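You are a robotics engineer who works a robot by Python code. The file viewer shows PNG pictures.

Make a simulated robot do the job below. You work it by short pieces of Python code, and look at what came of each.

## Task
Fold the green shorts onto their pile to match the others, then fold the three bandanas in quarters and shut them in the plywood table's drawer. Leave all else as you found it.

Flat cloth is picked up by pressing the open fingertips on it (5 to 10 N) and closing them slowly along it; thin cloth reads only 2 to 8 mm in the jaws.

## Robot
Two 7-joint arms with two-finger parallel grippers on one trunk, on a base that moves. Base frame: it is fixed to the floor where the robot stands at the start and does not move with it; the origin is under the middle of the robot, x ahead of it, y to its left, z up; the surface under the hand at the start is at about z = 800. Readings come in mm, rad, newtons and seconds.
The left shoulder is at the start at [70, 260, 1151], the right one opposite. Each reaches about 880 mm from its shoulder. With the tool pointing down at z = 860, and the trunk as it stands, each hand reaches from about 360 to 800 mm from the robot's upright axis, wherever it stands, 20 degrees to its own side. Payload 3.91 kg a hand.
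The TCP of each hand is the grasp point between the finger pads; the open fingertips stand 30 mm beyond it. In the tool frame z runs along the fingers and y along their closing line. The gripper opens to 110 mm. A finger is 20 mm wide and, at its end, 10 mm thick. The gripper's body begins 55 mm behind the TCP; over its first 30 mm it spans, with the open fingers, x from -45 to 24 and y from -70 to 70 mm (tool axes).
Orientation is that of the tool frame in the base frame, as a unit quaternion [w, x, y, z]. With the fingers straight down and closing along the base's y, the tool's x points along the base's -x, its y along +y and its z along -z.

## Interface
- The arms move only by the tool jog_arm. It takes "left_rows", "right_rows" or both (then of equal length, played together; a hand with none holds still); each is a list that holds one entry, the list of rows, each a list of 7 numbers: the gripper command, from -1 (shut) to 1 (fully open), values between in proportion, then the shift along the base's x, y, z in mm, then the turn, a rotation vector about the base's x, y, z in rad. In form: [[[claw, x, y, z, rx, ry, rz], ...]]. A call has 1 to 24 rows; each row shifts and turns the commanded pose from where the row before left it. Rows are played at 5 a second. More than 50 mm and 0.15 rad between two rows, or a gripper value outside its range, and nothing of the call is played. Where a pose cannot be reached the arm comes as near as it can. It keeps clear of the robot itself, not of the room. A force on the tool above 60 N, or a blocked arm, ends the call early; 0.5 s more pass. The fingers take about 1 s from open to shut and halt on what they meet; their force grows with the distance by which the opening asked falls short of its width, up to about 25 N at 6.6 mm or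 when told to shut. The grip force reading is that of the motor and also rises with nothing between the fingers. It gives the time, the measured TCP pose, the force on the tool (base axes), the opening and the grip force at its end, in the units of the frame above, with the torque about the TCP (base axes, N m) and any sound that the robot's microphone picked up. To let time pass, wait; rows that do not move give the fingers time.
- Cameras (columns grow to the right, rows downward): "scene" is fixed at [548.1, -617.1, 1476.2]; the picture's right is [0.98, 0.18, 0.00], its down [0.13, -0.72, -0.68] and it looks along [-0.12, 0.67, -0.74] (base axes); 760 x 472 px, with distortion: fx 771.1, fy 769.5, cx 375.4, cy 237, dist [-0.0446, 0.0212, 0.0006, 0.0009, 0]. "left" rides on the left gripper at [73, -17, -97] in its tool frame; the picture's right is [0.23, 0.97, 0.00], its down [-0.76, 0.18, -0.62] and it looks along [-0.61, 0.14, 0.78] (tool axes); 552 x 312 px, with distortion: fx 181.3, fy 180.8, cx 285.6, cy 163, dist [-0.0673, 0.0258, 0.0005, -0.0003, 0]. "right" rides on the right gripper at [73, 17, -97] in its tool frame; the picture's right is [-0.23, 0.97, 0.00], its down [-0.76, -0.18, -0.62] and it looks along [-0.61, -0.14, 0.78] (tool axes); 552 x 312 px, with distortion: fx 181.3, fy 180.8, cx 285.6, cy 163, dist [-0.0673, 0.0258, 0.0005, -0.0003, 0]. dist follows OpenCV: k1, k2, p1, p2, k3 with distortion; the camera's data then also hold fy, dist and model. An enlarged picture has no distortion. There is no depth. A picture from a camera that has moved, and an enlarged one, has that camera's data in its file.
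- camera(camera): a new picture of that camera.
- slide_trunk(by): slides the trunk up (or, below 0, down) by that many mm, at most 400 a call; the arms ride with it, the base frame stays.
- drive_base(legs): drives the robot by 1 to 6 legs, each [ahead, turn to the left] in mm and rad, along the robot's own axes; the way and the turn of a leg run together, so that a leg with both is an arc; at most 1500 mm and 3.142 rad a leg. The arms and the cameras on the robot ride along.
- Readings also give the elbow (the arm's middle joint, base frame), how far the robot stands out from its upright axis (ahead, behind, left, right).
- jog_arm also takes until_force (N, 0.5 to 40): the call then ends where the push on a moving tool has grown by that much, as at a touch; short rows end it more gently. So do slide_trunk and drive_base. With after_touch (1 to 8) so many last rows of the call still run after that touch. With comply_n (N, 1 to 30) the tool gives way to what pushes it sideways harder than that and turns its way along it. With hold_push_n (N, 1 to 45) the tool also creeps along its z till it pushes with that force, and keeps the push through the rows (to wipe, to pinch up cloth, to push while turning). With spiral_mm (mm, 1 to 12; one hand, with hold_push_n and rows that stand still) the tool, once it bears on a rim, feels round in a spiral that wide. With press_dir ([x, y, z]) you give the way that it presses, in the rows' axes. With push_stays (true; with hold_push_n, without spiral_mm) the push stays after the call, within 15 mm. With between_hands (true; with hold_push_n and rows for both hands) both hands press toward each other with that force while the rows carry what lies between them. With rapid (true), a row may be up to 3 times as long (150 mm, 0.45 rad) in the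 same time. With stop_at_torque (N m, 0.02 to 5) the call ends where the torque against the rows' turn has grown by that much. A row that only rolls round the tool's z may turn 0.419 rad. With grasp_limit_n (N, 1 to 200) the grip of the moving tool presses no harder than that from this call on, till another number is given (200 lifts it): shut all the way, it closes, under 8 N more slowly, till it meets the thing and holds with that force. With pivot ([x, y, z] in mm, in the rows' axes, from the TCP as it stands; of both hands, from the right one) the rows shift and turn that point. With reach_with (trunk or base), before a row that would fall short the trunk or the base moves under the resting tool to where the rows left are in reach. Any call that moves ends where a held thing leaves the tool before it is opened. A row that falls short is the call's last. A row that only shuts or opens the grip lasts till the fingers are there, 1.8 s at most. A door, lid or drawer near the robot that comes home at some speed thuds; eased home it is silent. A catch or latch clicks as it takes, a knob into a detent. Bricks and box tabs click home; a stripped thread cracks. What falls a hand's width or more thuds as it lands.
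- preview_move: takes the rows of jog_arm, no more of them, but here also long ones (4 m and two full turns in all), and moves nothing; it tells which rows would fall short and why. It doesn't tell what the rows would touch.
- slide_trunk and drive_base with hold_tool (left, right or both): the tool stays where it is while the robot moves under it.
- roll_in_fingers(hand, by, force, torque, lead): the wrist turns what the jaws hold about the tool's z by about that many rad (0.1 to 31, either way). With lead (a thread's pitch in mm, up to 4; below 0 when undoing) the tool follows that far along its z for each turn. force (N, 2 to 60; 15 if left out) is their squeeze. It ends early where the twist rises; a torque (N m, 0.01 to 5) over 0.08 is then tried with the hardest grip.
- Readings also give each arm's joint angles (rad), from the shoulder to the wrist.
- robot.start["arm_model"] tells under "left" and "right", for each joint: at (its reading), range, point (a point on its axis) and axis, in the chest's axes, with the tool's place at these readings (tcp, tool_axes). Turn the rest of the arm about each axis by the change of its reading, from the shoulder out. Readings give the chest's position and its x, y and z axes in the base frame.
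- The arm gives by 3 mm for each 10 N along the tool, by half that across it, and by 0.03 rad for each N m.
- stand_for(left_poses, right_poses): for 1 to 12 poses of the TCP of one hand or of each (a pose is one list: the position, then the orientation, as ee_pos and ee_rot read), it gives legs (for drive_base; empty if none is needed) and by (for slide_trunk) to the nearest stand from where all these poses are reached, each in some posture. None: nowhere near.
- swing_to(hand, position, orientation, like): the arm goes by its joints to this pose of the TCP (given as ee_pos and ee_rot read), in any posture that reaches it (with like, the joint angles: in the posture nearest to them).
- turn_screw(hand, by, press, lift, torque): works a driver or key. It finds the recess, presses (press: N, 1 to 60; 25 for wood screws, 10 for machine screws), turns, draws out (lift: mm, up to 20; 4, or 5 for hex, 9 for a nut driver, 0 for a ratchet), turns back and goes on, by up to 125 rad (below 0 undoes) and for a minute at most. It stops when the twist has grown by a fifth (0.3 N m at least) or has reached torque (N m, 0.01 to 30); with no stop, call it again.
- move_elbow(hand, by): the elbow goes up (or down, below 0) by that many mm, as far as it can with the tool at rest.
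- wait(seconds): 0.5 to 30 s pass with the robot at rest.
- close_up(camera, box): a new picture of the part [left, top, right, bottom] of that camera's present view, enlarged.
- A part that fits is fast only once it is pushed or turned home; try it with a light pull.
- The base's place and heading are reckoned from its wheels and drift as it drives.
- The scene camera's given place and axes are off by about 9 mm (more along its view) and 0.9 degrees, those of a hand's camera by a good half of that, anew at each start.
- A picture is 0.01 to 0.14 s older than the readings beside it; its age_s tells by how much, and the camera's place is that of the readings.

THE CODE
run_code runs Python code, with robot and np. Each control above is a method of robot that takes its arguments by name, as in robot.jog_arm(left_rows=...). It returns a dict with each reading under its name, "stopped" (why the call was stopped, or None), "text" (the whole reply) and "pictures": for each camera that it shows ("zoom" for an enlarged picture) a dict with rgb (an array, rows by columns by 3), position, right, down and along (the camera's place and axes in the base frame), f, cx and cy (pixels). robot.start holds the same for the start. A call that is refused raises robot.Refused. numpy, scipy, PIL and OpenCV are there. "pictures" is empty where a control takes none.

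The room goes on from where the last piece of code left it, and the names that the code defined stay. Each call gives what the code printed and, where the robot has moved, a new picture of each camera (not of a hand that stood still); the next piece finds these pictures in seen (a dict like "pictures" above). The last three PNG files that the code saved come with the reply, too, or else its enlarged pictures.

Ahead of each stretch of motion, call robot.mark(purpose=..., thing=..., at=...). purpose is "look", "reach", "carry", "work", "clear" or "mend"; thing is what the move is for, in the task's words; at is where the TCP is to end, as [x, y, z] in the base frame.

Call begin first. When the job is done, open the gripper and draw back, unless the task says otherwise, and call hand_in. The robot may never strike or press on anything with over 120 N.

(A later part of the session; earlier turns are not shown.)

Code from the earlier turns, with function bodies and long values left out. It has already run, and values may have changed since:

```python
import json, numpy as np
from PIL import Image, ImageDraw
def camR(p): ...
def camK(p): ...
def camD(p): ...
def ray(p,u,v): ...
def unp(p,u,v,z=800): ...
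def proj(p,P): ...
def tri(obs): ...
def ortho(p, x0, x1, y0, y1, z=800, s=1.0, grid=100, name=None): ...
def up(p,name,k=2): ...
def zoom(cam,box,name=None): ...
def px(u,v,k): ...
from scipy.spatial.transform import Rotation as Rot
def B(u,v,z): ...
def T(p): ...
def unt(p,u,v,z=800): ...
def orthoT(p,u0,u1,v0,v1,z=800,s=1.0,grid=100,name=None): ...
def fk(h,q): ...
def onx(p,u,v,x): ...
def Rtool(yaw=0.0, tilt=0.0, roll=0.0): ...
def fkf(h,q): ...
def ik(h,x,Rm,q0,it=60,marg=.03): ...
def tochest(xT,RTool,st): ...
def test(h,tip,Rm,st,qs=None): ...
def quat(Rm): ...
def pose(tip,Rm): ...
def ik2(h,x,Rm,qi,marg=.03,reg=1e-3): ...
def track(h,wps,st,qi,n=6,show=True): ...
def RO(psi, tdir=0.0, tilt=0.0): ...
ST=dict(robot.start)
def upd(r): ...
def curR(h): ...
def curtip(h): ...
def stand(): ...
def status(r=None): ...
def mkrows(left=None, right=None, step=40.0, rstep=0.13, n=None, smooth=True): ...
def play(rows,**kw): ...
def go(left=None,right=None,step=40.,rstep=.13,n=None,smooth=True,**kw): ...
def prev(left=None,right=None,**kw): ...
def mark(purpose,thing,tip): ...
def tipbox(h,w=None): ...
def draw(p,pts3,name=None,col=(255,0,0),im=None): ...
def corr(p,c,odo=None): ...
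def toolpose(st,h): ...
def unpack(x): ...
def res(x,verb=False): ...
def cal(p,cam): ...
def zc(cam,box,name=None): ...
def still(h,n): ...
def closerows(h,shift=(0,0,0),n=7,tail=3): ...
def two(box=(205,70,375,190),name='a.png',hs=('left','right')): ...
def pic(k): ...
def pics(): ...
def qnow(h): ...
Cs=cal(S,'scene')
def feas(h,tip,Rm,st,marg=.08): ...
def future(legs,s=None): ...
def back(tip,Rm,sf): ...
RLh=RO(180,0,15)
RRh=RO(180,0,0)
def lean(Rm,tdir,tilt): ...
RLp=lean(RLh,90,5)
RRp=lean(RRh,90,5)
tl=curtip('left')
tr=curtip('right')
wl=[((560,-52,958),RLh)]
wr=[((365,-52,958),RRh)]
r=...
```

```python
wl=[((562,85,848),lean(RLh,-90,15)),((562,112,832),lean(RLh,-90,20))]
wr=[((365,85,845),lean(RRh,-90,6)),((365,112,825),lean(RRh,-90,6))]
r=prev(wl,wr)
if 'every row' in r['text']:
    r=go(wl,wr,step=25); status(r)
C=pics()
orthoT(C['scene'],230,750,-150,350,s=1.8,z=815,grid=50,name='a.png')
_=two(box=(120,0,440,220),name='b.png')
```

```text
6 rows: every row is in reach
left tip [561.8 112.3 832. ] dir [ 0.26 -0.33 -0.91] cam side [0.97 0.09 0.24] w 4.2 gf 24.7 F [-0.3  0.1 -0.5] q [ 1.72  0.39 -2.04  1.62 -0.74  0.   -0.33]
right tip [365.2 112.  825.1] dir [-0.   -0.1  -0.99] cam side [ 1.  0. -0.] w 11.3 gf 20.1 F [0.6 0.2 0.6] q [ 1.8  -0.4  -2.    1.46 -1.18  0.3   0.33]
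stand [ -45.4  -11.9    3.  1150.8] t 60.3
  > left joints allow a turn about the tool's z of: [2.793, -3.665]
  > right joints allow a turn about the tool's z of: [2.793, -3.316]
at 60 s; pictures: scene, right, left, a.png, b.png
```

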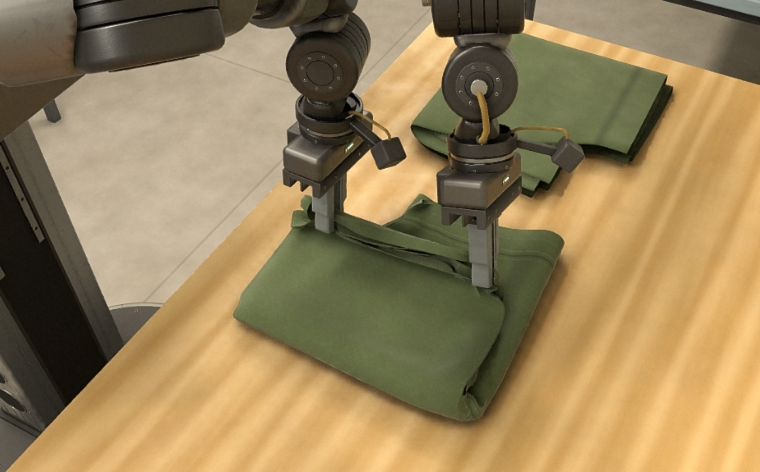

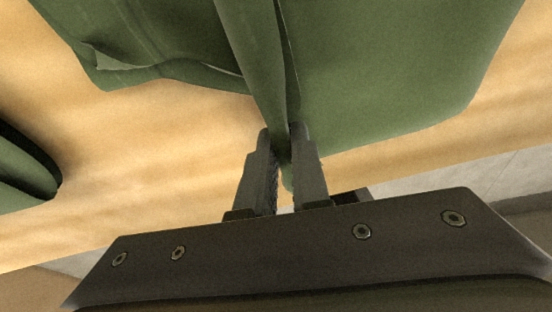

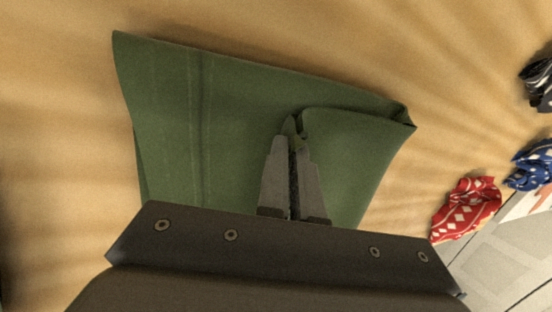

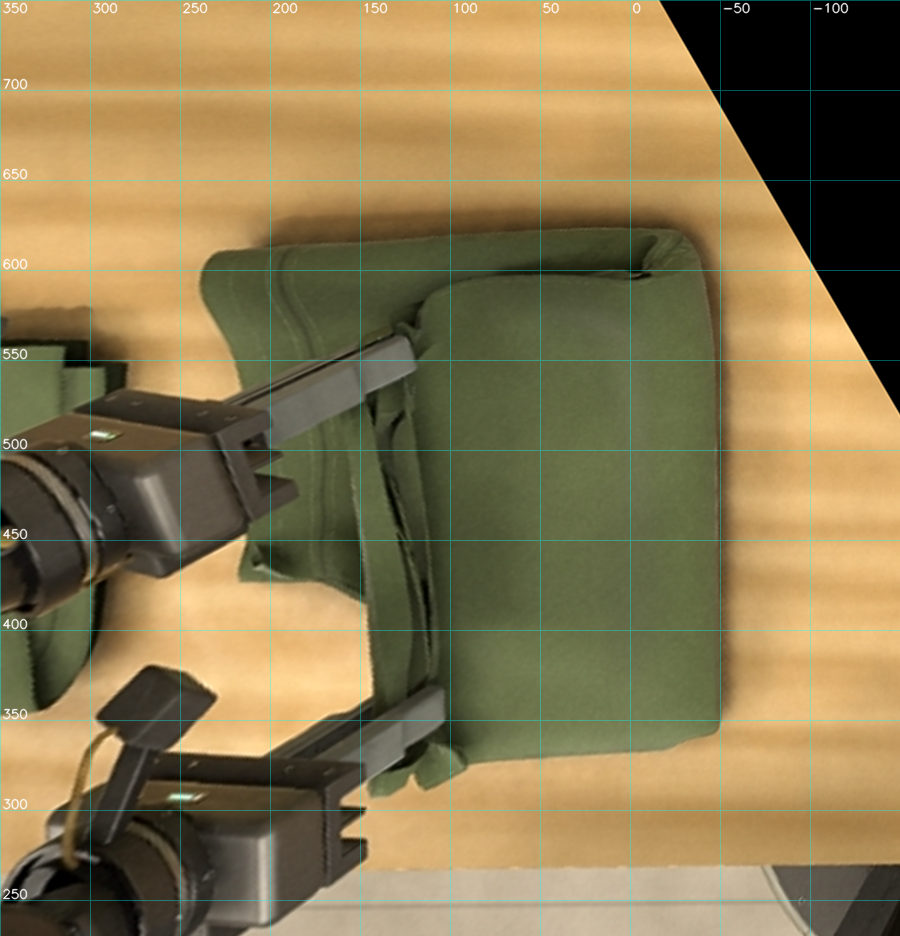

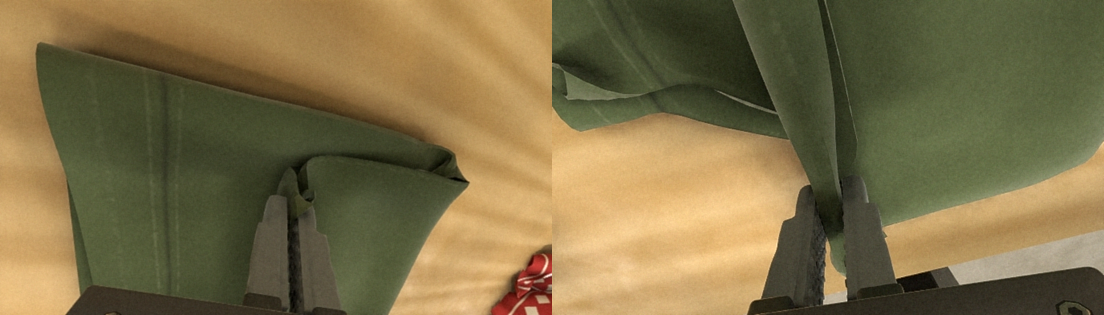

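```python
mark('clear','green shorts',(562,160,880))
wl=[((562,155,838),lean(RLh,-90,10),36),((570,160,885),RLh,60)]
wr=[((365,155,832),lean(RRh,90,7),36),((365,160,882),lean(RRh,90,10),60)]
r=prev(wl,wr)
if 'every row' in r['text']:
    r=go([((562,116,833),None,34)],[((365,115,826),lean(RRh,-90,5),36)],n=3)
    r=go(wl,wr,step=18); status(r)
C=pics()
orthoT(C['scene'],230,750,-150,350,s=1.8,z=815,grid=50,name='a.png')
_=two(box=(140,0,480,220),name='b.png')
```

```text
4 rows: every row is in reach
left tip [569.9 159.7 885.9] dir [ 0.26 -0.   -0.97] cam side [ 0.97 -0.    0.26] w 60.5 gf 0.1 F [ 0.   0.  -0.2] q [ 1.9   0.26 -2.1   1.58 -1.04  0.07 -0.3 ]
right tip [365.  160.7 882. ] dir [ 0.    0.17 -0.99] cam side [ 1. -0.  0.] w 60.3 gf 0.0 F [-0.2 -0.2  0.2] q [ 1.84 -0.27 -1.83  1.57 -1.07  0.2   0.38]
stand [ -45.4  -11.9    3.  1150.8] t 63.0
  > left joints allow a turn about the tool's z of: [2.793, -3.316]
  > right joints allow a turn about the tool's z of: [2.618, -2.269]
at 63 s; pictures: scene, right, left, a.png, b.png
```

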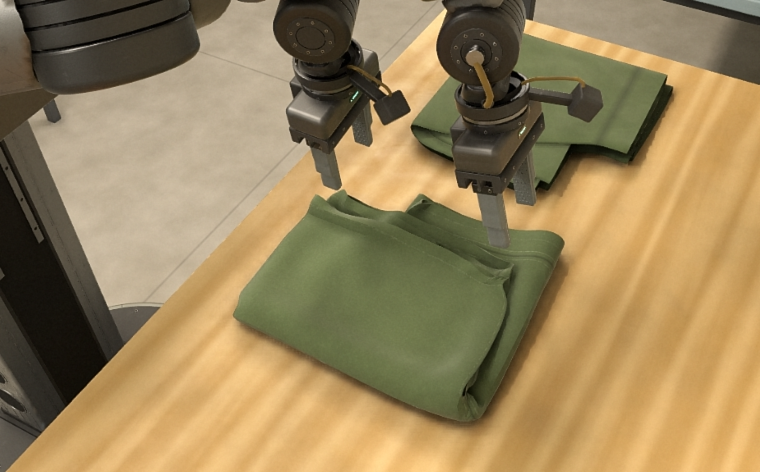

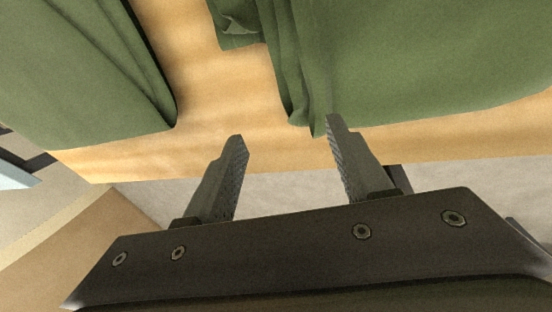

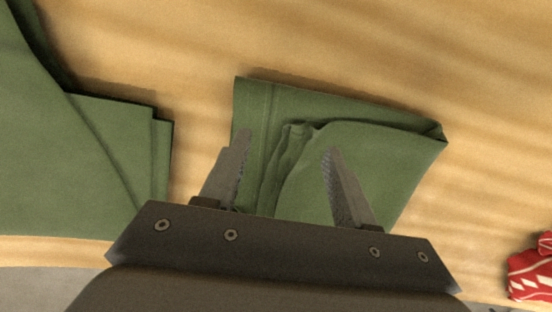

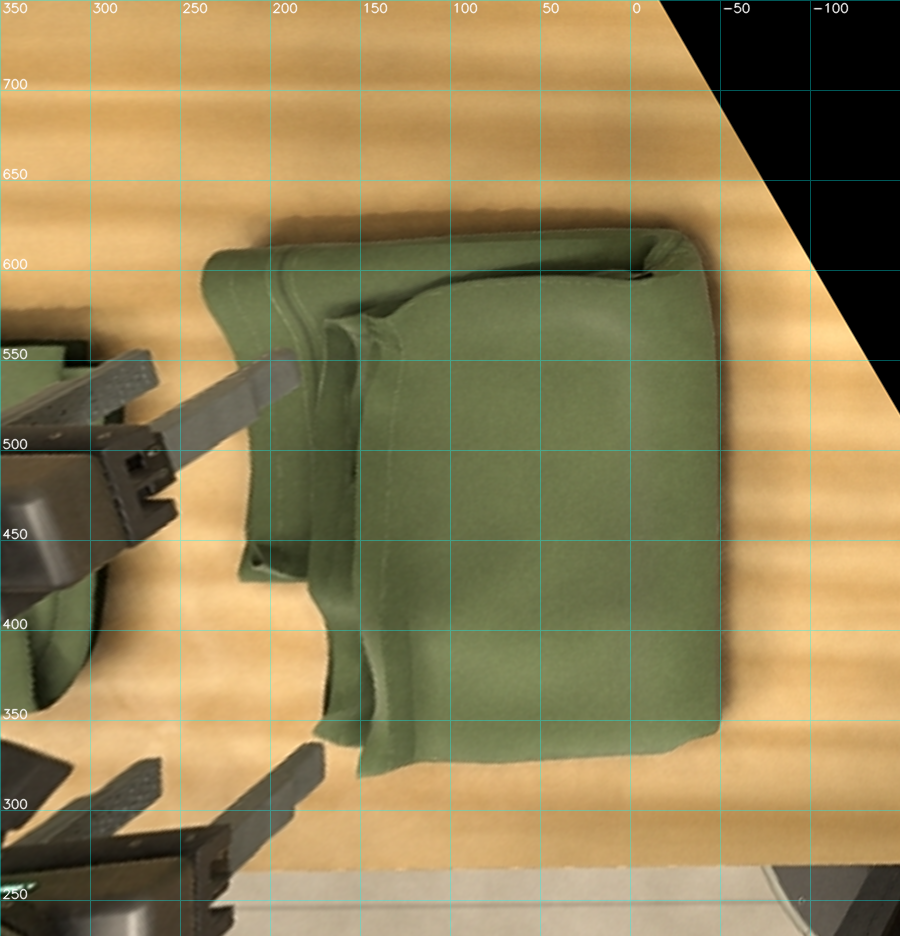

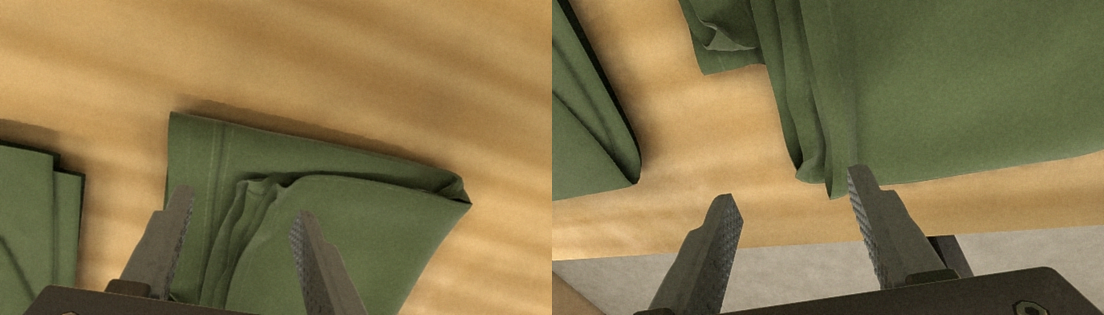

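```python
RLc=lean(RO(180,0,8),90,8); RRc=lean(RO(180,0,0),90,8)
wl=[((578,10,880),RLc,66),((580,-25,858),RLc,66)]
wr=[((368,10,878),RRc,66),((370,-27,855),RRc,66)]
r=prev(wl+[((582,-23,808),RLc,66)],wr+[((370,-23,808),RRc,66)])
if 'every row' in r['text']:
    mark('reach','green shorts',(582,-23,808))
    r=go(wl,wr,step=40); status(r)
C=pics()
a=orthoT(C['left'],280,680,-160,160,s=2,z=812,grid=50)
b=orthoT(C['right'],280,680,-160,160,s=2,z=812,grid=50)
Image.fromarray(np.hstack([a,b])).save('a.png')
```

```text
7 rows: left hand would fall short: row 6 (row 6: joint 2 at its end (1 is at the shoulder); short by 9.0 mm and 0.0 rad; no clear posture reaches the last pose from here; it does with the base 100.0 mm ahead and 0.0 to the left and the trunk moved by -300.0; it does with the tool turned by [-0.489, 0.175, -0.07] rad about the base axes; with reach_with the robot looks for a place from which the rows are in reach)
at 63 s; pictures: scene, a.png
```

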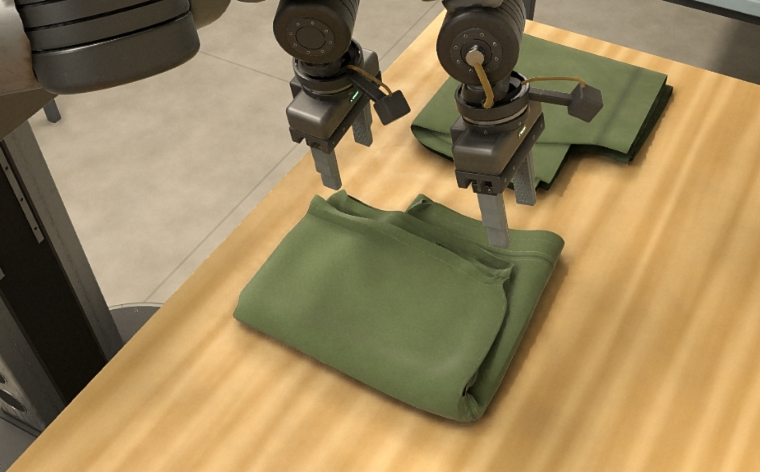

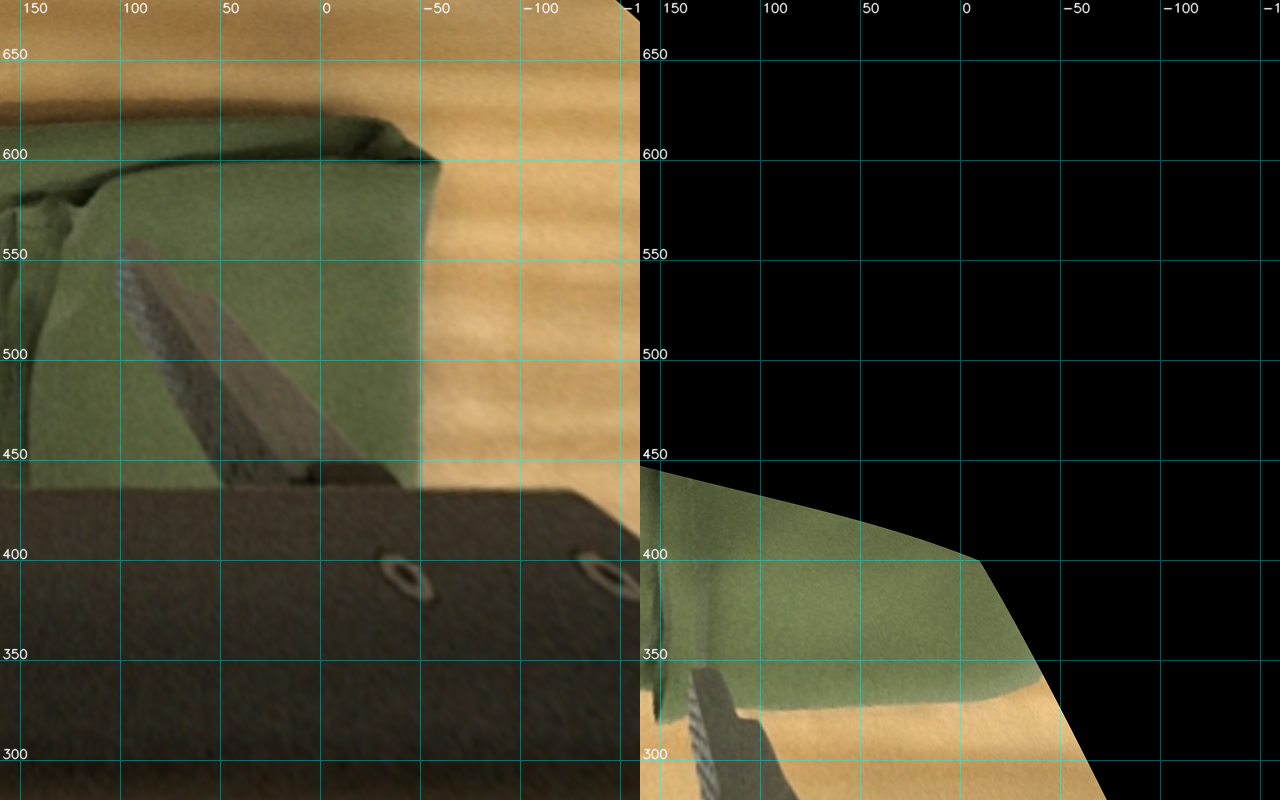

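```python
for t,ln,uu in ((15,8,578),(20,8,578),(15,6,575),(24,7,578)):
    RLc=lean(RO(180,0,t),90,ln)
    wl=[((uu-10,10,880),RLc,66),((uu-8,-25,858),RLc,66)]
    print(t,ln,uu); r=prev(wl+[((uu,-22,808),RLc,66)],wr+[((370,-23,808),RRc,66)])
```

```text
15 8 578
7 rows: every row is in reach
20 8 578
7 rows: every row is in reach
15 6 575
7 rows: every row is in reach
24 7 578
7 rows: left hand would fall short: row 5 (row 5: the arm would meet the other arm; short by 28.0 mm and 0.017 rad; the last pose is in reach with the trunk moved by -250.0 mm; with reach_with the robot looks for a place from which the rows are in reach)
at 63 s; pictures: scene
```

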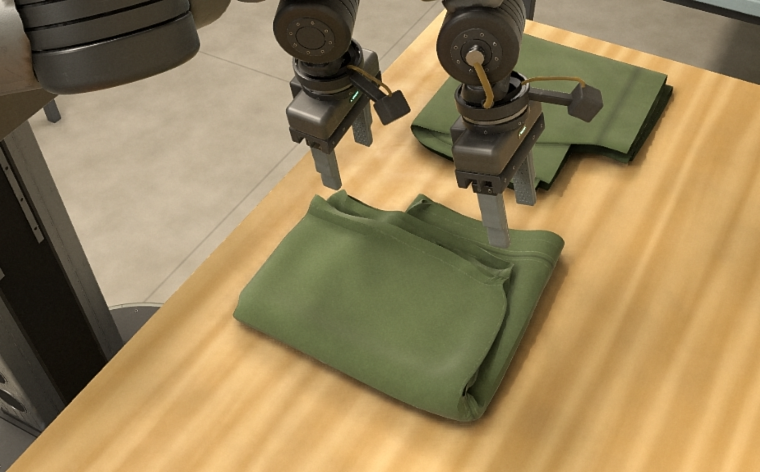

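```python
RLc=lean(RO(180,0,15),90,8)
wl=[((568,10,882),RLc,66),((568,-27,860),RLc,66)]
mark('reach','green shorts',(578,-23,808))
r=go(wl,wr,step=40); status(r)
C=pics()
a=orthoT(C['left'],280,680,-160,160,s=2,z=812,grid=50)
b=orthoT(C['right'],280,680,-160,160,s=2,z=812,grid=50)
Image.fromarray(np.hstack([a,b])).save('a.png')
```

```text
left tip [568.2 -26.9 859.4] dir [ 0.26  0.13 -0.96] cam side [ 0.97 -0.04  0.26] w 64.5 gf 0.2 F [ 0.2 -0.6  0.2] q [ 1.79 -0.33 -2.11  1.04 -1.21  0.2  -0.25]
right tip [370.  -26.7 855.1] dir [-0.    0.14 -0.99] cam side [ 1. -0. -0.] w 64.3 gf 0.0 F [-0.2 -0.2 -0.2] q [ 1.81  0.17 -1.9   2.07 -1.08  0.02  0.36]
stand [ -45.4  -11.9    3.  1150.1] t 65.2
  > left joints allow a turn about the tool's z of: [0.0, -3.316]
  > right joints allow a turn about the tool's z of: [2.618, -3.316]
at 65 s; pictures: scene, right, left, a.png
```

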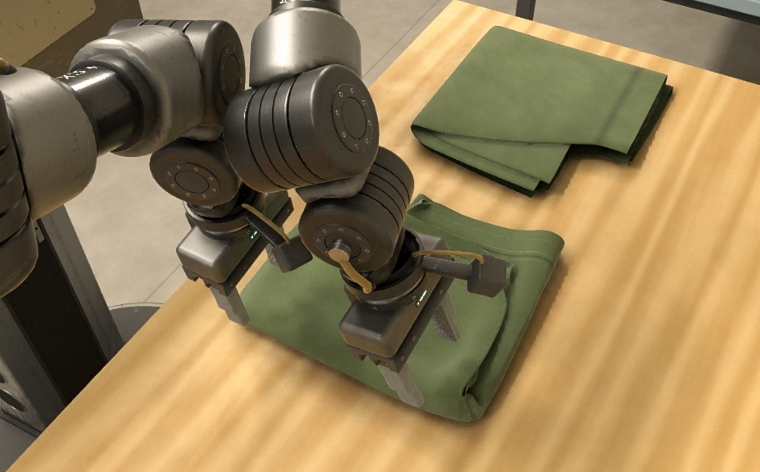

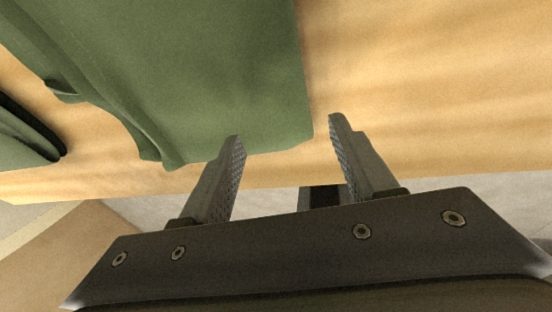

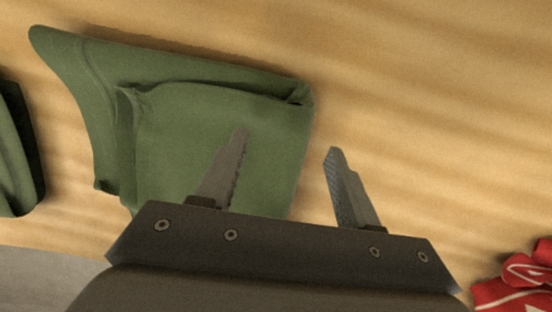

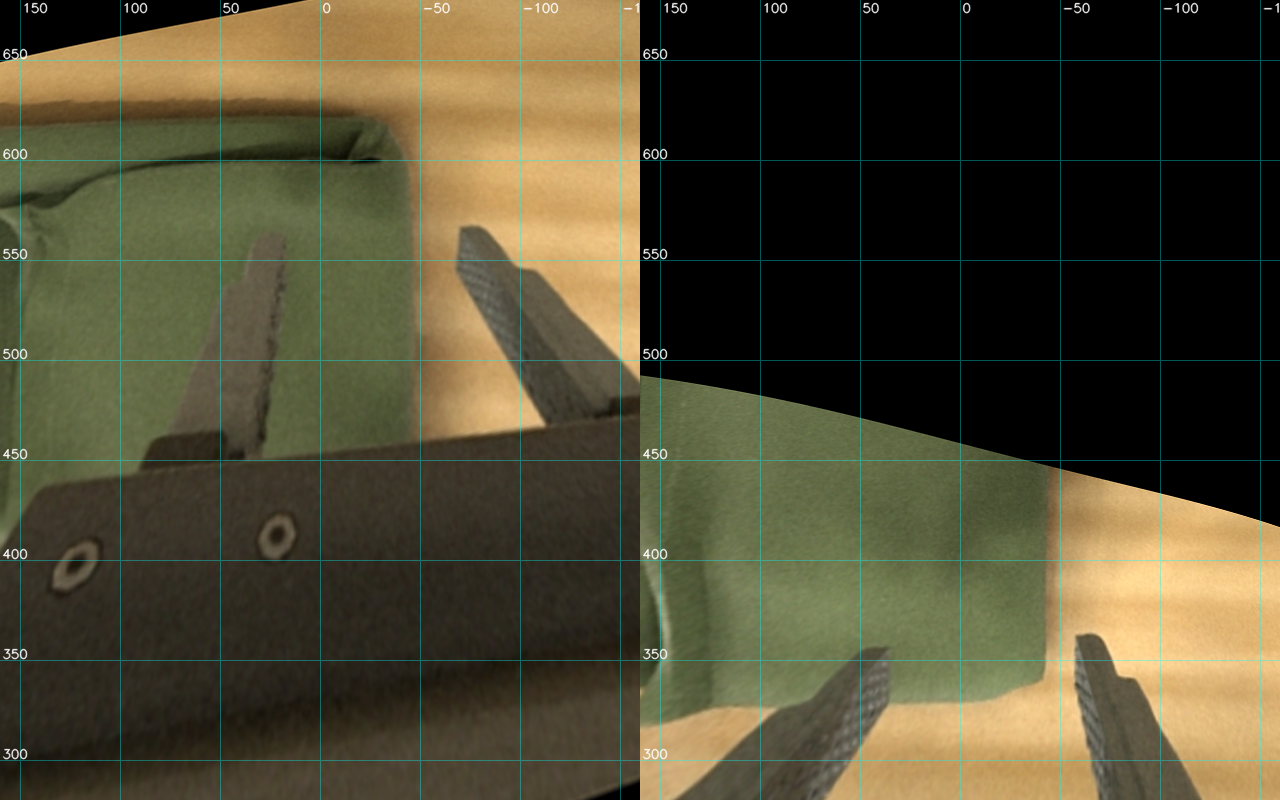

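```python
r=go([((577,-22,818),RLc,66)],[((370,-20,816),RRc,66)],step=18)
r=play({h:still(h,7) for h in('left','right')},hold_push_n=8,push_stays=True); status(r)
print(T(ST['left_torque']),T(ST['right_torque']))
_=two(name='a.png')
mark('carry','green shorts',(400,560,850))
r=play({'left':closerows('left',(0,20,0),n=9,tail=4),'right':closerows('right',(0,20,0),n=9,tail=4)},hold_push_n=8); status(r)
_=two(name='b.png')
```

```text
left tip [579.5 -22.3 807.9] dir [ 0.26  0.13 -0.96] cam side [ 0.97 -0.03  0.26] w 64.0 gf 0.1 F [-1.9 -0.   6.6] q [ 1.68 -0.35 -2.18  0.93 -1.14  0.17 -0.3 ]
right tip [370.  -19.5 805.5] dir [ 0.    0.13 -0.99] cam side [ 1. -0.  0.] w 64.5 gf 0.2 F [-0.1 -2.8  6.6] q [ 1.7   0.13 -1.95  2.   -1.06 -0.07  0.31]
stand [ -45.4  -11.9    3.  1150.1] t 68.1
  > left joints allow a turn about the tool's z of: [0.0, -3.665]
  > right joints allow a turn about the tool's z of: [0.349, -3.316]
[-0.02205601  0.15137217  0.03      ] [-0.21731619 -0.04553762  0.        ]
left tip [578.4  -2.4 812.5] dir [ 0.26  0.13 -0.96] cam side [ 0.97 -0.03  0.26] w 8.8 gf 25.1 F [-0.8 -1.8  8.7] q [ 1.7  -0.29 -2.16  1.02 -1.15  0.13 -0.27]
right tip [3.706e+02 2.000e-01 8.068e+02] dir [ 0.01  0.14 -0.99] cam side [ 1.   -0.    0.01] w 15.1 gf 24.6 F [ 1.6 -3.   7.8] q [ 1.7   0.09 -1.94  1.96 -1.06 -0.07  0.32]
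stand [ -45.4  -11.9    3.  1150.1] t 70.8
  > left joints allow a turn about the tool's z of: [0.524, -3.491]
  > right joints allow a turn about the tool's z of: [2.443, -3.491]
at 71 s; pictures: scene, right, left, a.png, b.png
```

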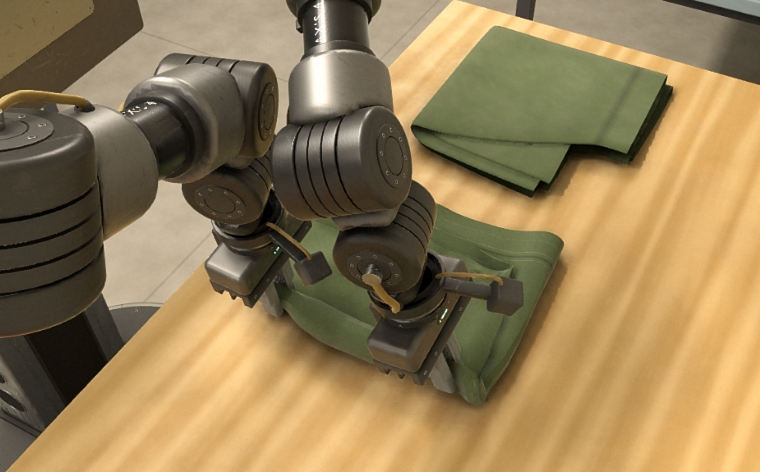

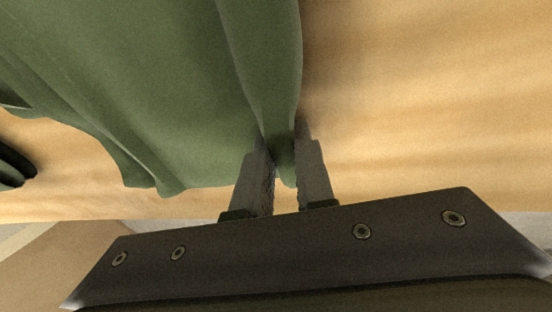

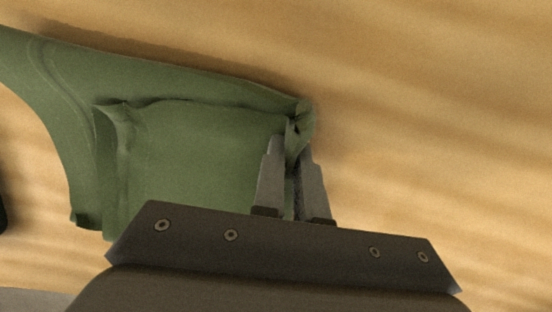

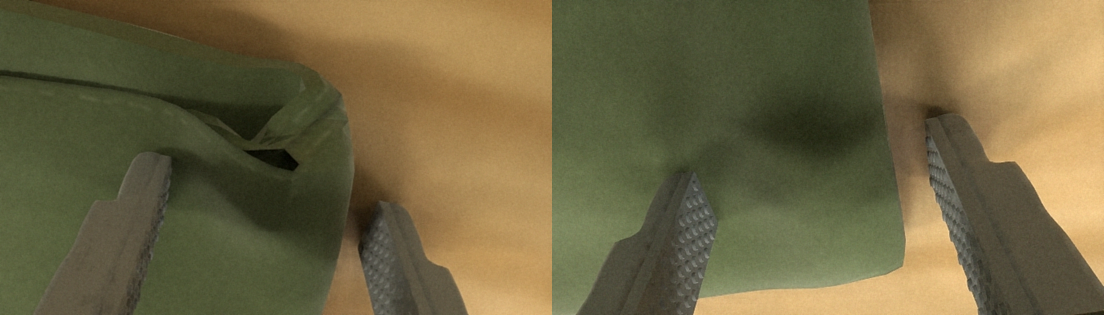

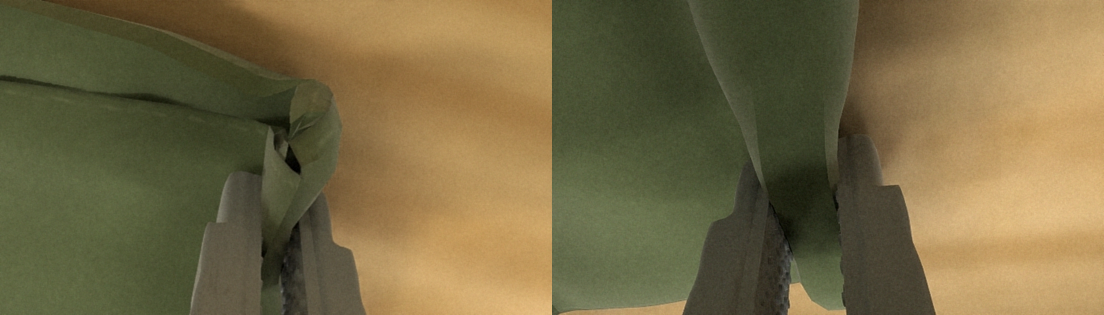

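```python
def inframe(p,uv,st,x):
    u,v,h,zc_=st; Rz=Rot.from_euler('z',h).as_matrix(); d=Rz.T@T(ray(p,*uv)); o=Rz.T@(T(p['position'])-[u,v,0]); return o+d*(x-o[0])/d[0]
for x in (120,135,150): print(x,inframe(Cs,(82,234),(103.8,28.7,np.radians(9.9),1150),x).round(0),inframe(Cs,(254,32),(103.8,28.7,np.radians(9.9),1150),x).round(0))
SEED={'left':[np.array([1.8,.1,-1.9,1.4,-1.0,.1,.5]),np.array([1.8,.3,-2.1,1.4,-.8,.1,-2.])],'right':[np.array([1.9,.1,-2.1,1.6,-.9,.1,-.6]),np.array([1.9,.3,-2.1,1.4,-.8,.1,2.])]}
def RLp_(t): return lean(RO(270,90,15),0,t)
def RRp_(t): return lean(RO(270,0,0),0,t)
for lg in ([[150,42]],[[190,55]],[[0,40],[190,0]],[[0,50],[220,0]],[[0,60],[250,-25]],[[0,70],[280,-40]],[[0,75],[330,-55]]):
    s_=future([[a,np.radians(b)] for a,b in lg]); f=lambda h,t,Rm: int(round(feas(h,t,Rm,s_)[0]))
    print(lg,np.round([s_[0],s_[1],np.degrees(s_[2])]),'start',f('left',(680,549,1075),RLp_(15)),f('right',(680,341,1075),RRp_(15)),'mid',f('left',(540,549,970),RLp_(20)),f('right',(540,341,970),RRp_(20)),'end',f('left',(400,549,850),RLp_(30)),f('right',(400,341,850),RRp_(30)),'out',f('left',(350,549,890),RLp_(30)),f('right',(350,341,890),RRp_(30)))
```

```text
120 [ 120. -173.  961.] [120. 178. 963.]
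135 [ 135. -186.  979.] [135. 152. 981.]
150 [ 150. -199.  998.] [ 150.  127. 1000.]
[[150, 42]] [89. 48. 45.] start 61 0 mid 0 0 end 0 22 out 0 43
[[190, 55]] [112.  81.  58.] start 112 0 mid 0 0 end 0 0 out 0 15
[[0, 40], [190, 0]] [ 94. 118.  43.] start 50 0 mid 0 0 end 0 21 out 0 42
[[0, 50], [220, 0]] [ 87. 164.  53.] start 110 0 mid 0 0 end 0 8 out 0 21
[[0, 60], [250, -25]] [112. 179.  38.] start 20 0 mid 0 0 end 0 40 out 47 61
[[0, 70], [280, -40]] [120. 207.  33.] start 0 0 mid 0 0 end 23 52 out 80 74
[[0, 75], [330, -55]] [157. 233.  23.] start 0 0 mid 0 0 end 97 87 out 152 111
at 71 s; pictures: none, as the robot has not moved
```

```python
for zc_ in (1150,1280):
 for ub,vb,hdg in ((40,150,40),(30,200,35),(0,250,30),(20,250,25),(0,300,20),(-30,350,10),(-30,440,0)):
    s_=(ub,vb,np.radians(hdg),zc_); f=lambda h,t,Rm: int(round(feas(h,t,Rm,s_)[0]))
    print(zc_,(ub,vb,hdg),'start',f('left',(670,549,1075),RLp_(15)),f('right',(670,341,1075),RRp_(15)),'mid',f('left',(540,549,970),RLp_(20)),f('right',(540,341,970),RRp_(20)),'end',f('left',(400,549,850),RLp_(30)),f('right',(400,341,850),RRp_(30)),'out',f('left',(360,549,880),RLp_(25)),f('right',(360,341,880),RRp_(25)))
```

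```text
1150 (40, 150, 40) start 69 0 mid 0 0 end 0 0 out 0 0
1150 (30, 200, 35) start 58 0 mid 0 0 end 0 0 out 0 0
1150 (0, 250, 30) start 64 0 mid 0 0 end 0 0 out 0 8
1150 (20, 250, 25) start 27 0 mid 0 0 end 0 5 out 0 1
1150 (0, 300, 20) start 28 0 mid 0 0 end 0 0 out 0 14
1150 (-30, 350, 10) start 16 0 mid 0 0 end 0 0 out 0 1
1150 (-30, 440, 0) start 4 0 mid 0 0 end 0 0 out 0 17
1280 (40, 150, 40) start 58 0 mid 0 0 end 0 7 out 0 9
1280 (30, 200, 35) start 46 0 mid 0 0 end 0 9 out 0 11
1280 (0, 250, 30) start 52 0 mid 0 0 end 0 0 out 0 1
1280 (20, 250, 25) start 13 0 mid 0 0 end 0 13 out 0 16
1280 (0, 300, 20) start 15 0 mid 0 0 end 0 3 out 0 7
1280 (-30, 350, 10) start 0 0 mid 0 0 end 0 0 out 0 0
1280 (-30, 440, 0) start 0 0 mid 0 0 end 0 0 out 0 0
at 71 s; pictures: none, as the robot has not moved
```

```python
for lg in ([[0,62],[190,-25]],[[0,70],[190,-32]],[[0,78],[210,-42]],[[0,85],[230,-52]],[[-40,55],[210,-18]]):
    s_=future([[a,np.radians(b)] for a,b in lg]); f=lambda h,t,Rm: int(round(feas(h,t,Rm,s_)[0]))
    print(lg,np.round([s_[0],s_[1],np.degrees(s_[2])]),'start',f('left',(670,549,1075),RLp_(35)),f('right',(670,341,1075),RRp_(35)),'mid',f('left',(540,549,970),RLp_(32)),f('right',(540,341,970),RRp_(32)),'end',f('left',(400,549,850),RLp_(28)),f('right',(400,341,850),RRp_(28)),'out',f('left',(365,549,880),RLp_(22)),f('right',(365,341,880),RRp_(22)))
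```

```text
[[0, 62], [190, -25]] [ 69. 138.  40.] start 0 0 mid 0 0 end 0 6 out 0 0
[[0, 70], [190, -32]] [ 57. 145.  41.] start 0 0 mid 0 0 end 0 0 out 0 0
[[0, 78], [210, -42]] [ 57. 166.  39.] start 0 0 mid 0 0 end 0 0 out 0 0
[[0, 85], [230, -52]] [ 59. 184.  36.] start 0 0 mid 0 0 end 0 6 out 0 0
[[-40, 55], [210, -18]] [ 59. 126.  40.] start 0 0 mid 0 0 end 0 1 out 0 0
at 71 s; pictures: none, as the robot has not moved
```

```python
legs=[[0,np.radians(70)],[190,np.radians(-32)]]; sf=future(legs)
tL,RLe=back((660,549,1100),RLp_(32),sf); tR,RRe=back((660,341,1100),RRp_(32),sf); print(tL,tR)
def pair(c,ang,d,z):
    e=np.array([np.cos(np.radians(ang)),np.sin(np.radians(ang)),0]); c=np.array([c[0],c[1],z],float); return c+e*d/2,c-e*d/2
ce=(tL+tR)/2; ae=np.degrees(np.arctan2(*(tL-tR)[[1,0]])); print(ce,ae)
wl=[];wr=[]
for c,ang,z,t in (((478,25),0,900,-4),((500,15),5,1010,4),((555,-55),26,1080,18),(ce,ae,1100,32)):
    a,b=pair(c,ang,207,z)
    wl.append((a,lean(RO(180+ang,ang,15),ang-90,t))); wr.append((b,lean(RO(180+ang,0,0),ang-90,t)))
r=prev(wl,wr)
if 'every row' in r['text']:
    r=go(wl,wr,step=30,rstep=.11); status(r)
```

```text
[ 678.46042571  -65.22573543 1100.        ] [ 550.40283884 -229.13197218 1100.        ]
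[ 614.43163228 -147.1788538  1100.        ] 52.000000000000014
13 rows: every row is in reach
left tip [ 678.8  -64.4 1096. ] dir [ 0.56 -0.12 -0.82] cam side [0.49 0.84 0.22] w 8.0 gf 24.2 F [-0.5 -1.6 -1.6] q [ 2.   -0.31 -1.8   0.64 -1.22  0.13  0.39]
right tip [ 550.5 -227.4 1097.3] dir [ 0.41 -0.34 -0.85] cam side [ 0.62  0.79 -0.01] w 12.8 gf 18.9 F [ 1.3  1.4 -0.5] q [ 2.48  0.19 -2.34  1.82 -1.2   0.28 -1.05]
stand [ -45.4  -11.9    3.  1150.6] t 75.0
  > left joints allow a turn about the tool's z of: [1.92, -3.142]
  > right joints allow a turn about the tool's z of: [4.014, -1.92]
at 75 s; pictures: scene, right, left
```

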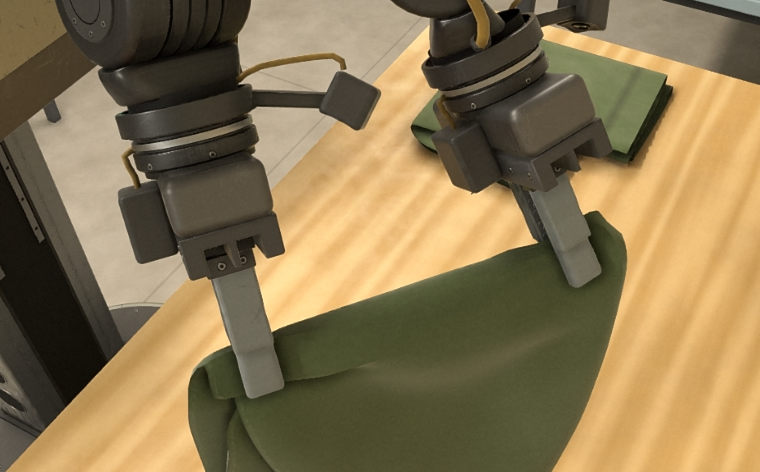

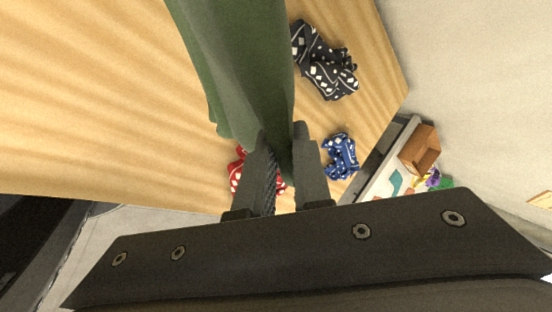

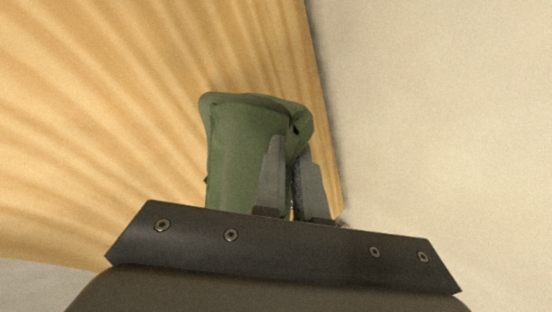

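```python
z=zc('right',[330,90,480,215],'a.png')
z=zc('right',[215,0,365,110],'b.png'); BK1=z
PB1=pic('right')
r=upd(robot.drive_base(legs=legs)); status(r)
```

```text
left tip [ 660.1  546.5 1096.2] dir [ 0.51  0.25 -0.82] cam side [-0.13  0.97  0.22] w 7.8 gf 23.5 F [ 0.6 -1.2 -1.7] q [ 2.   -0.32 -1.8   0.63 -1.22  0.14  0.39]
right tip [ 657.7  339.4 1096.8] dir [ 0.53 -0.02 -0.85] cam side [ 0.01  1.   -0.01] w 11.5 gf 16.0 F [ 0.   1.4 -0.4] q [ 2.48  0.18 -2.34  1.82 -1.2   0.28 -1.04]
stand [  54.   150.1   40.5 1150.6] t 83.9
at 84 s; pictures: scene, right, left, a.png, b.png
```

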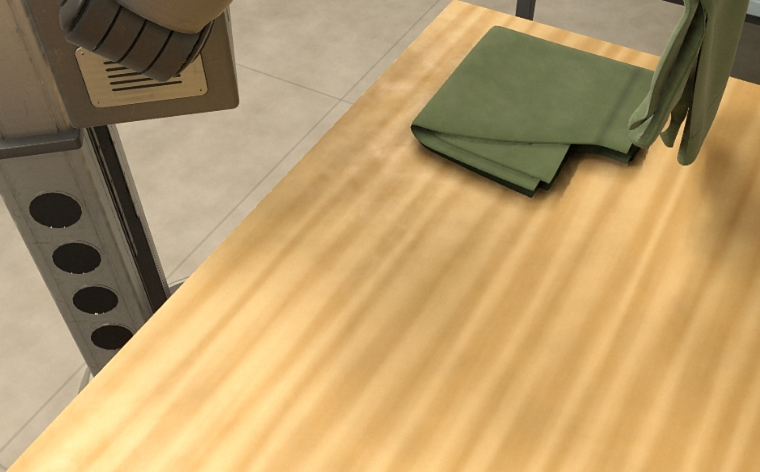

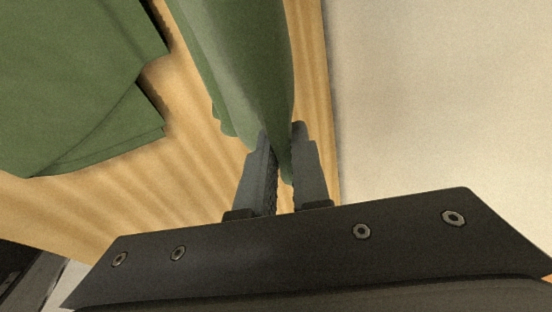

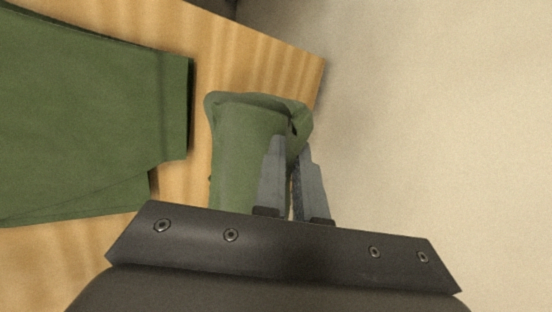

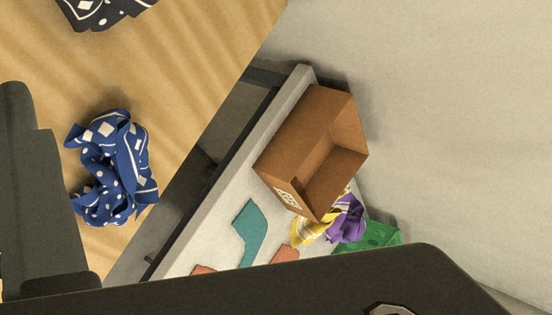

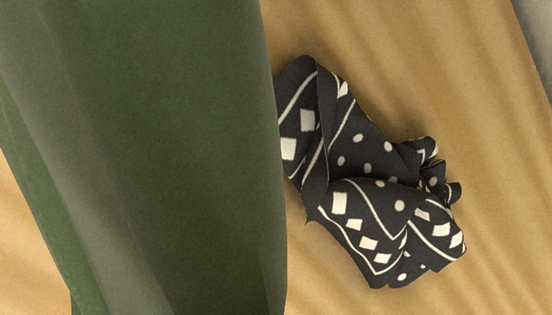

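```python
C=pics()
a=orthoT(C['left'],320,720,260,700,s=1.5,z=830,grid=50)
b=orthoT(C['right'],320,720,260,700,s=1.5,z=830,grid=50)
Image.fromarray(np.hstack([a,b])).save('a.png')
orthoT(Cs,320,720,260,700,s=1.5,z=830,grid=50,name='b.png')
zs=zc('scene',[560,0,760,200],'c.png')
def onv(p,u,v,val):
    d=T(ray(p,u,v));o=T(p['position']);return o+d*(val-o[1])/d[1]
for q,vv in (((685,165),395),((668,147),395),((637,146),300)): print(q,onv(C['scene'],*q,vv).round(0))
```

```text
(685, 165) [697. 395. 847.]
(668, 147) [672. 395. 864.]
(637, 146) [647. 300. 925.]
at 88 s; pictures: a.png, b.png, c.png
```

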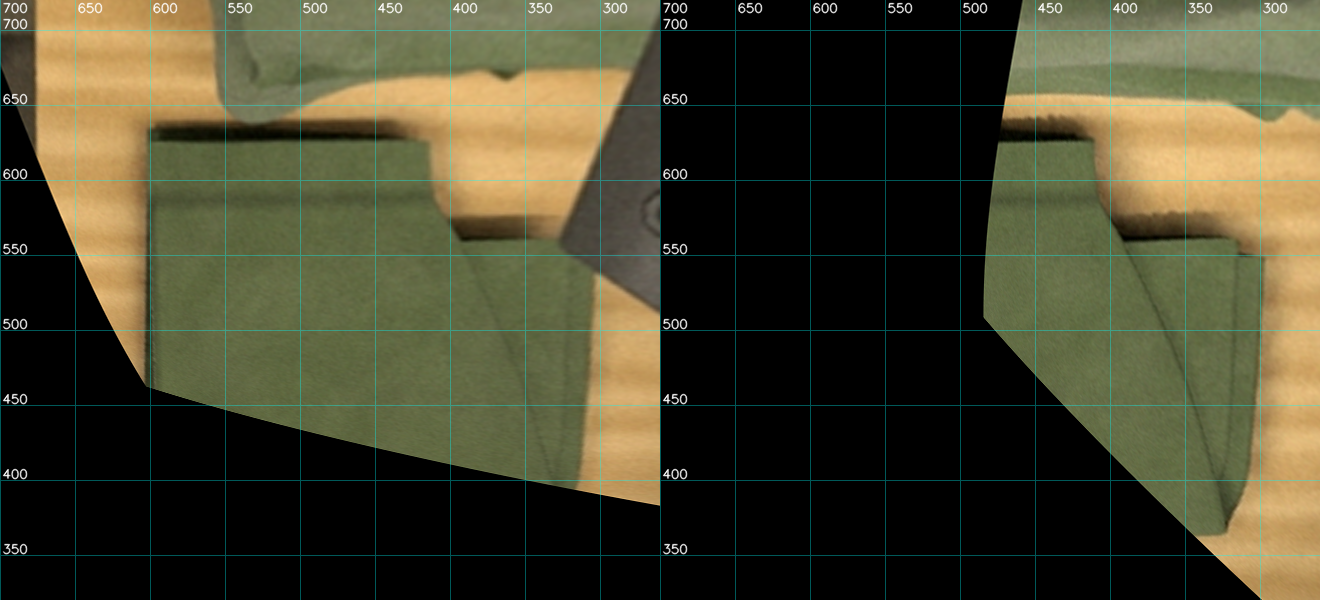

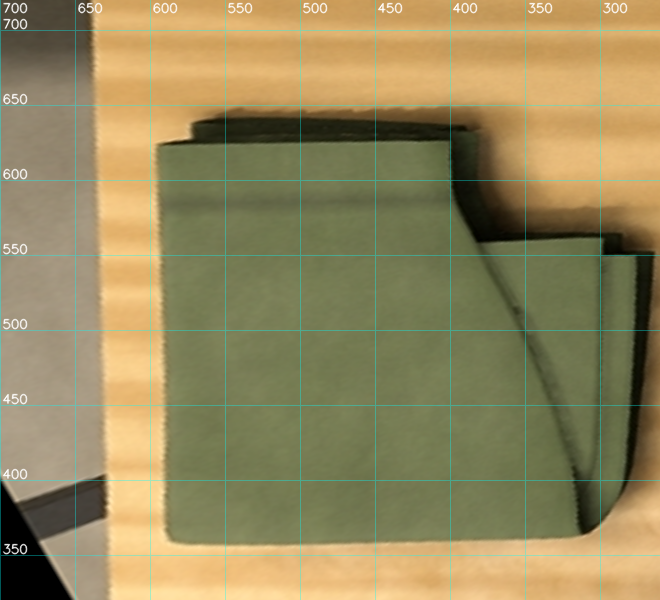

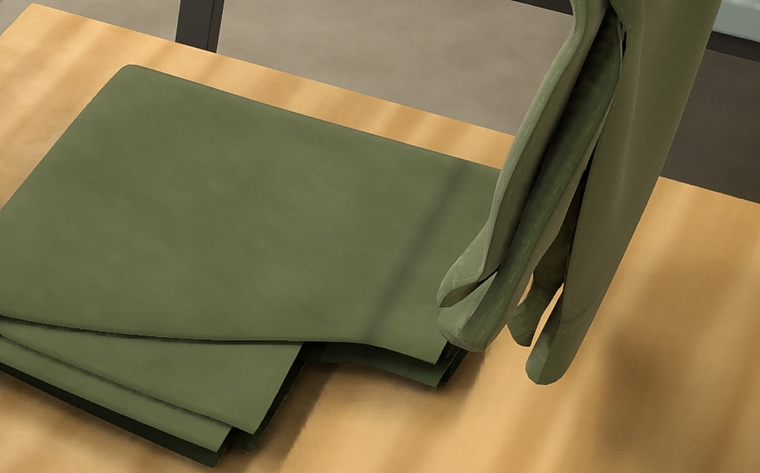

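```python
mark('carry','green shorts',(401,558,840))
def lay(u,z,t,v=558): return ((u,v,z),RLp_(t)),((u,v-206,z),RRp_(t))
W=[lay(660,1050,32),lay(618,1006,32),lay(566,984,32)]
r=prev([w[0] for w in W],[w[1] for w in W])
if 'every row' in r['text']:
    r=go([w[0] for w in W],[w[1] for w in W],step=18); status(r)
zs=zc('scene',[480,0,760,220],'a.png')
```

```text
5 rows: every row is in reach
left tip [566.2 557.7 983.6] dir [ 0.51  0.26 -0.82] cam side [-0.14  0.97  0.22] w 7.8 gf 23.1 F [ 0.3 -0.6 -1.2] q [ 1.84  0.05 -1.71  1.47 -1.24 -0.28  0.78]
right tip [566.7 351.7 983.6] dir [ 0.53 -0.   -0.85] cam side [ 0.01  1.   -0.  ] w 11.5 gf 15.8 F [-0.1  0.8 -0.1] q [ 2.29  0.04 -2.22  2.08 -1.22  0.08 -0.59]
stand [  54.1  150.1   40.5 1150.8] t 90.9
  > left joints allow a turn about the tool's z of: [4.189, -2.269]
  > right joints allow a turn about the tool's z of: [3.491, -2.443]
at 91 s; pictures: scene, right, left, a.png
```

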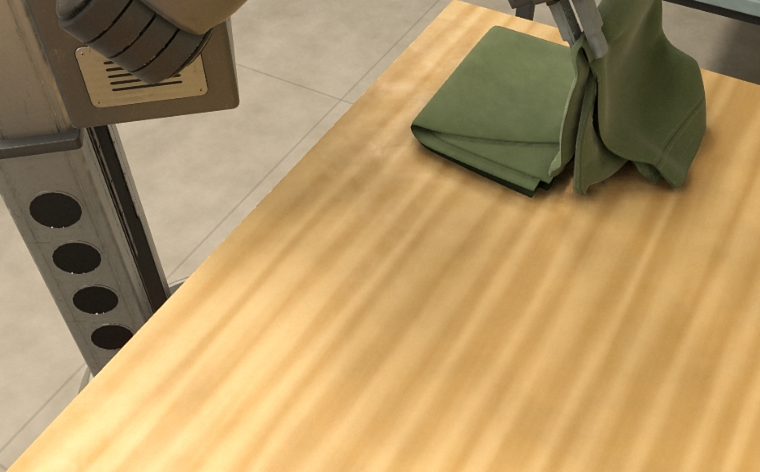

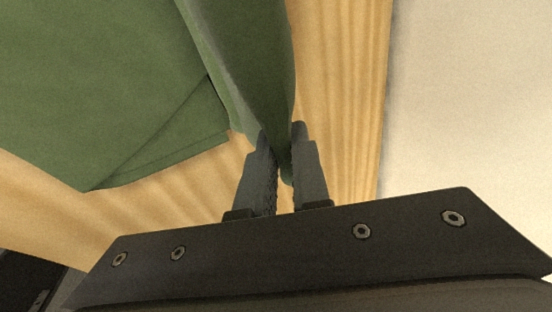

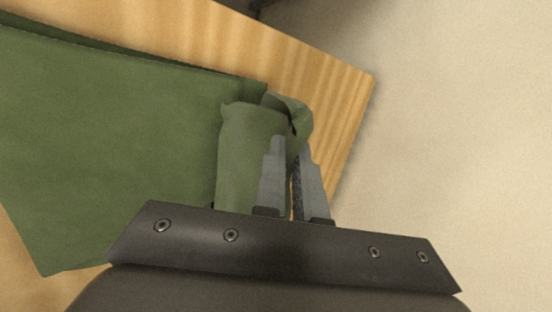

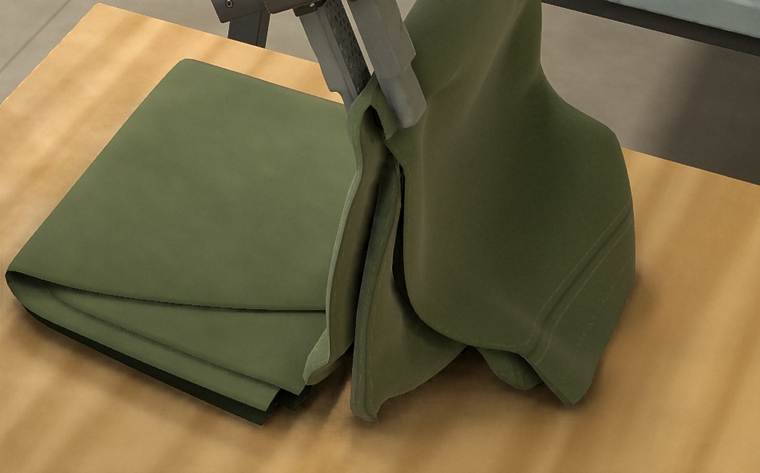

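```python
z=zc('left',[170,50,340,210],'a.png')
z=zc('right',[130,0,330,190],'b.png')
z=zc('scene',[530,100,660,205],'c.png')
```

```text
at 92 s; pictures: a.png, b.png, c.png
```

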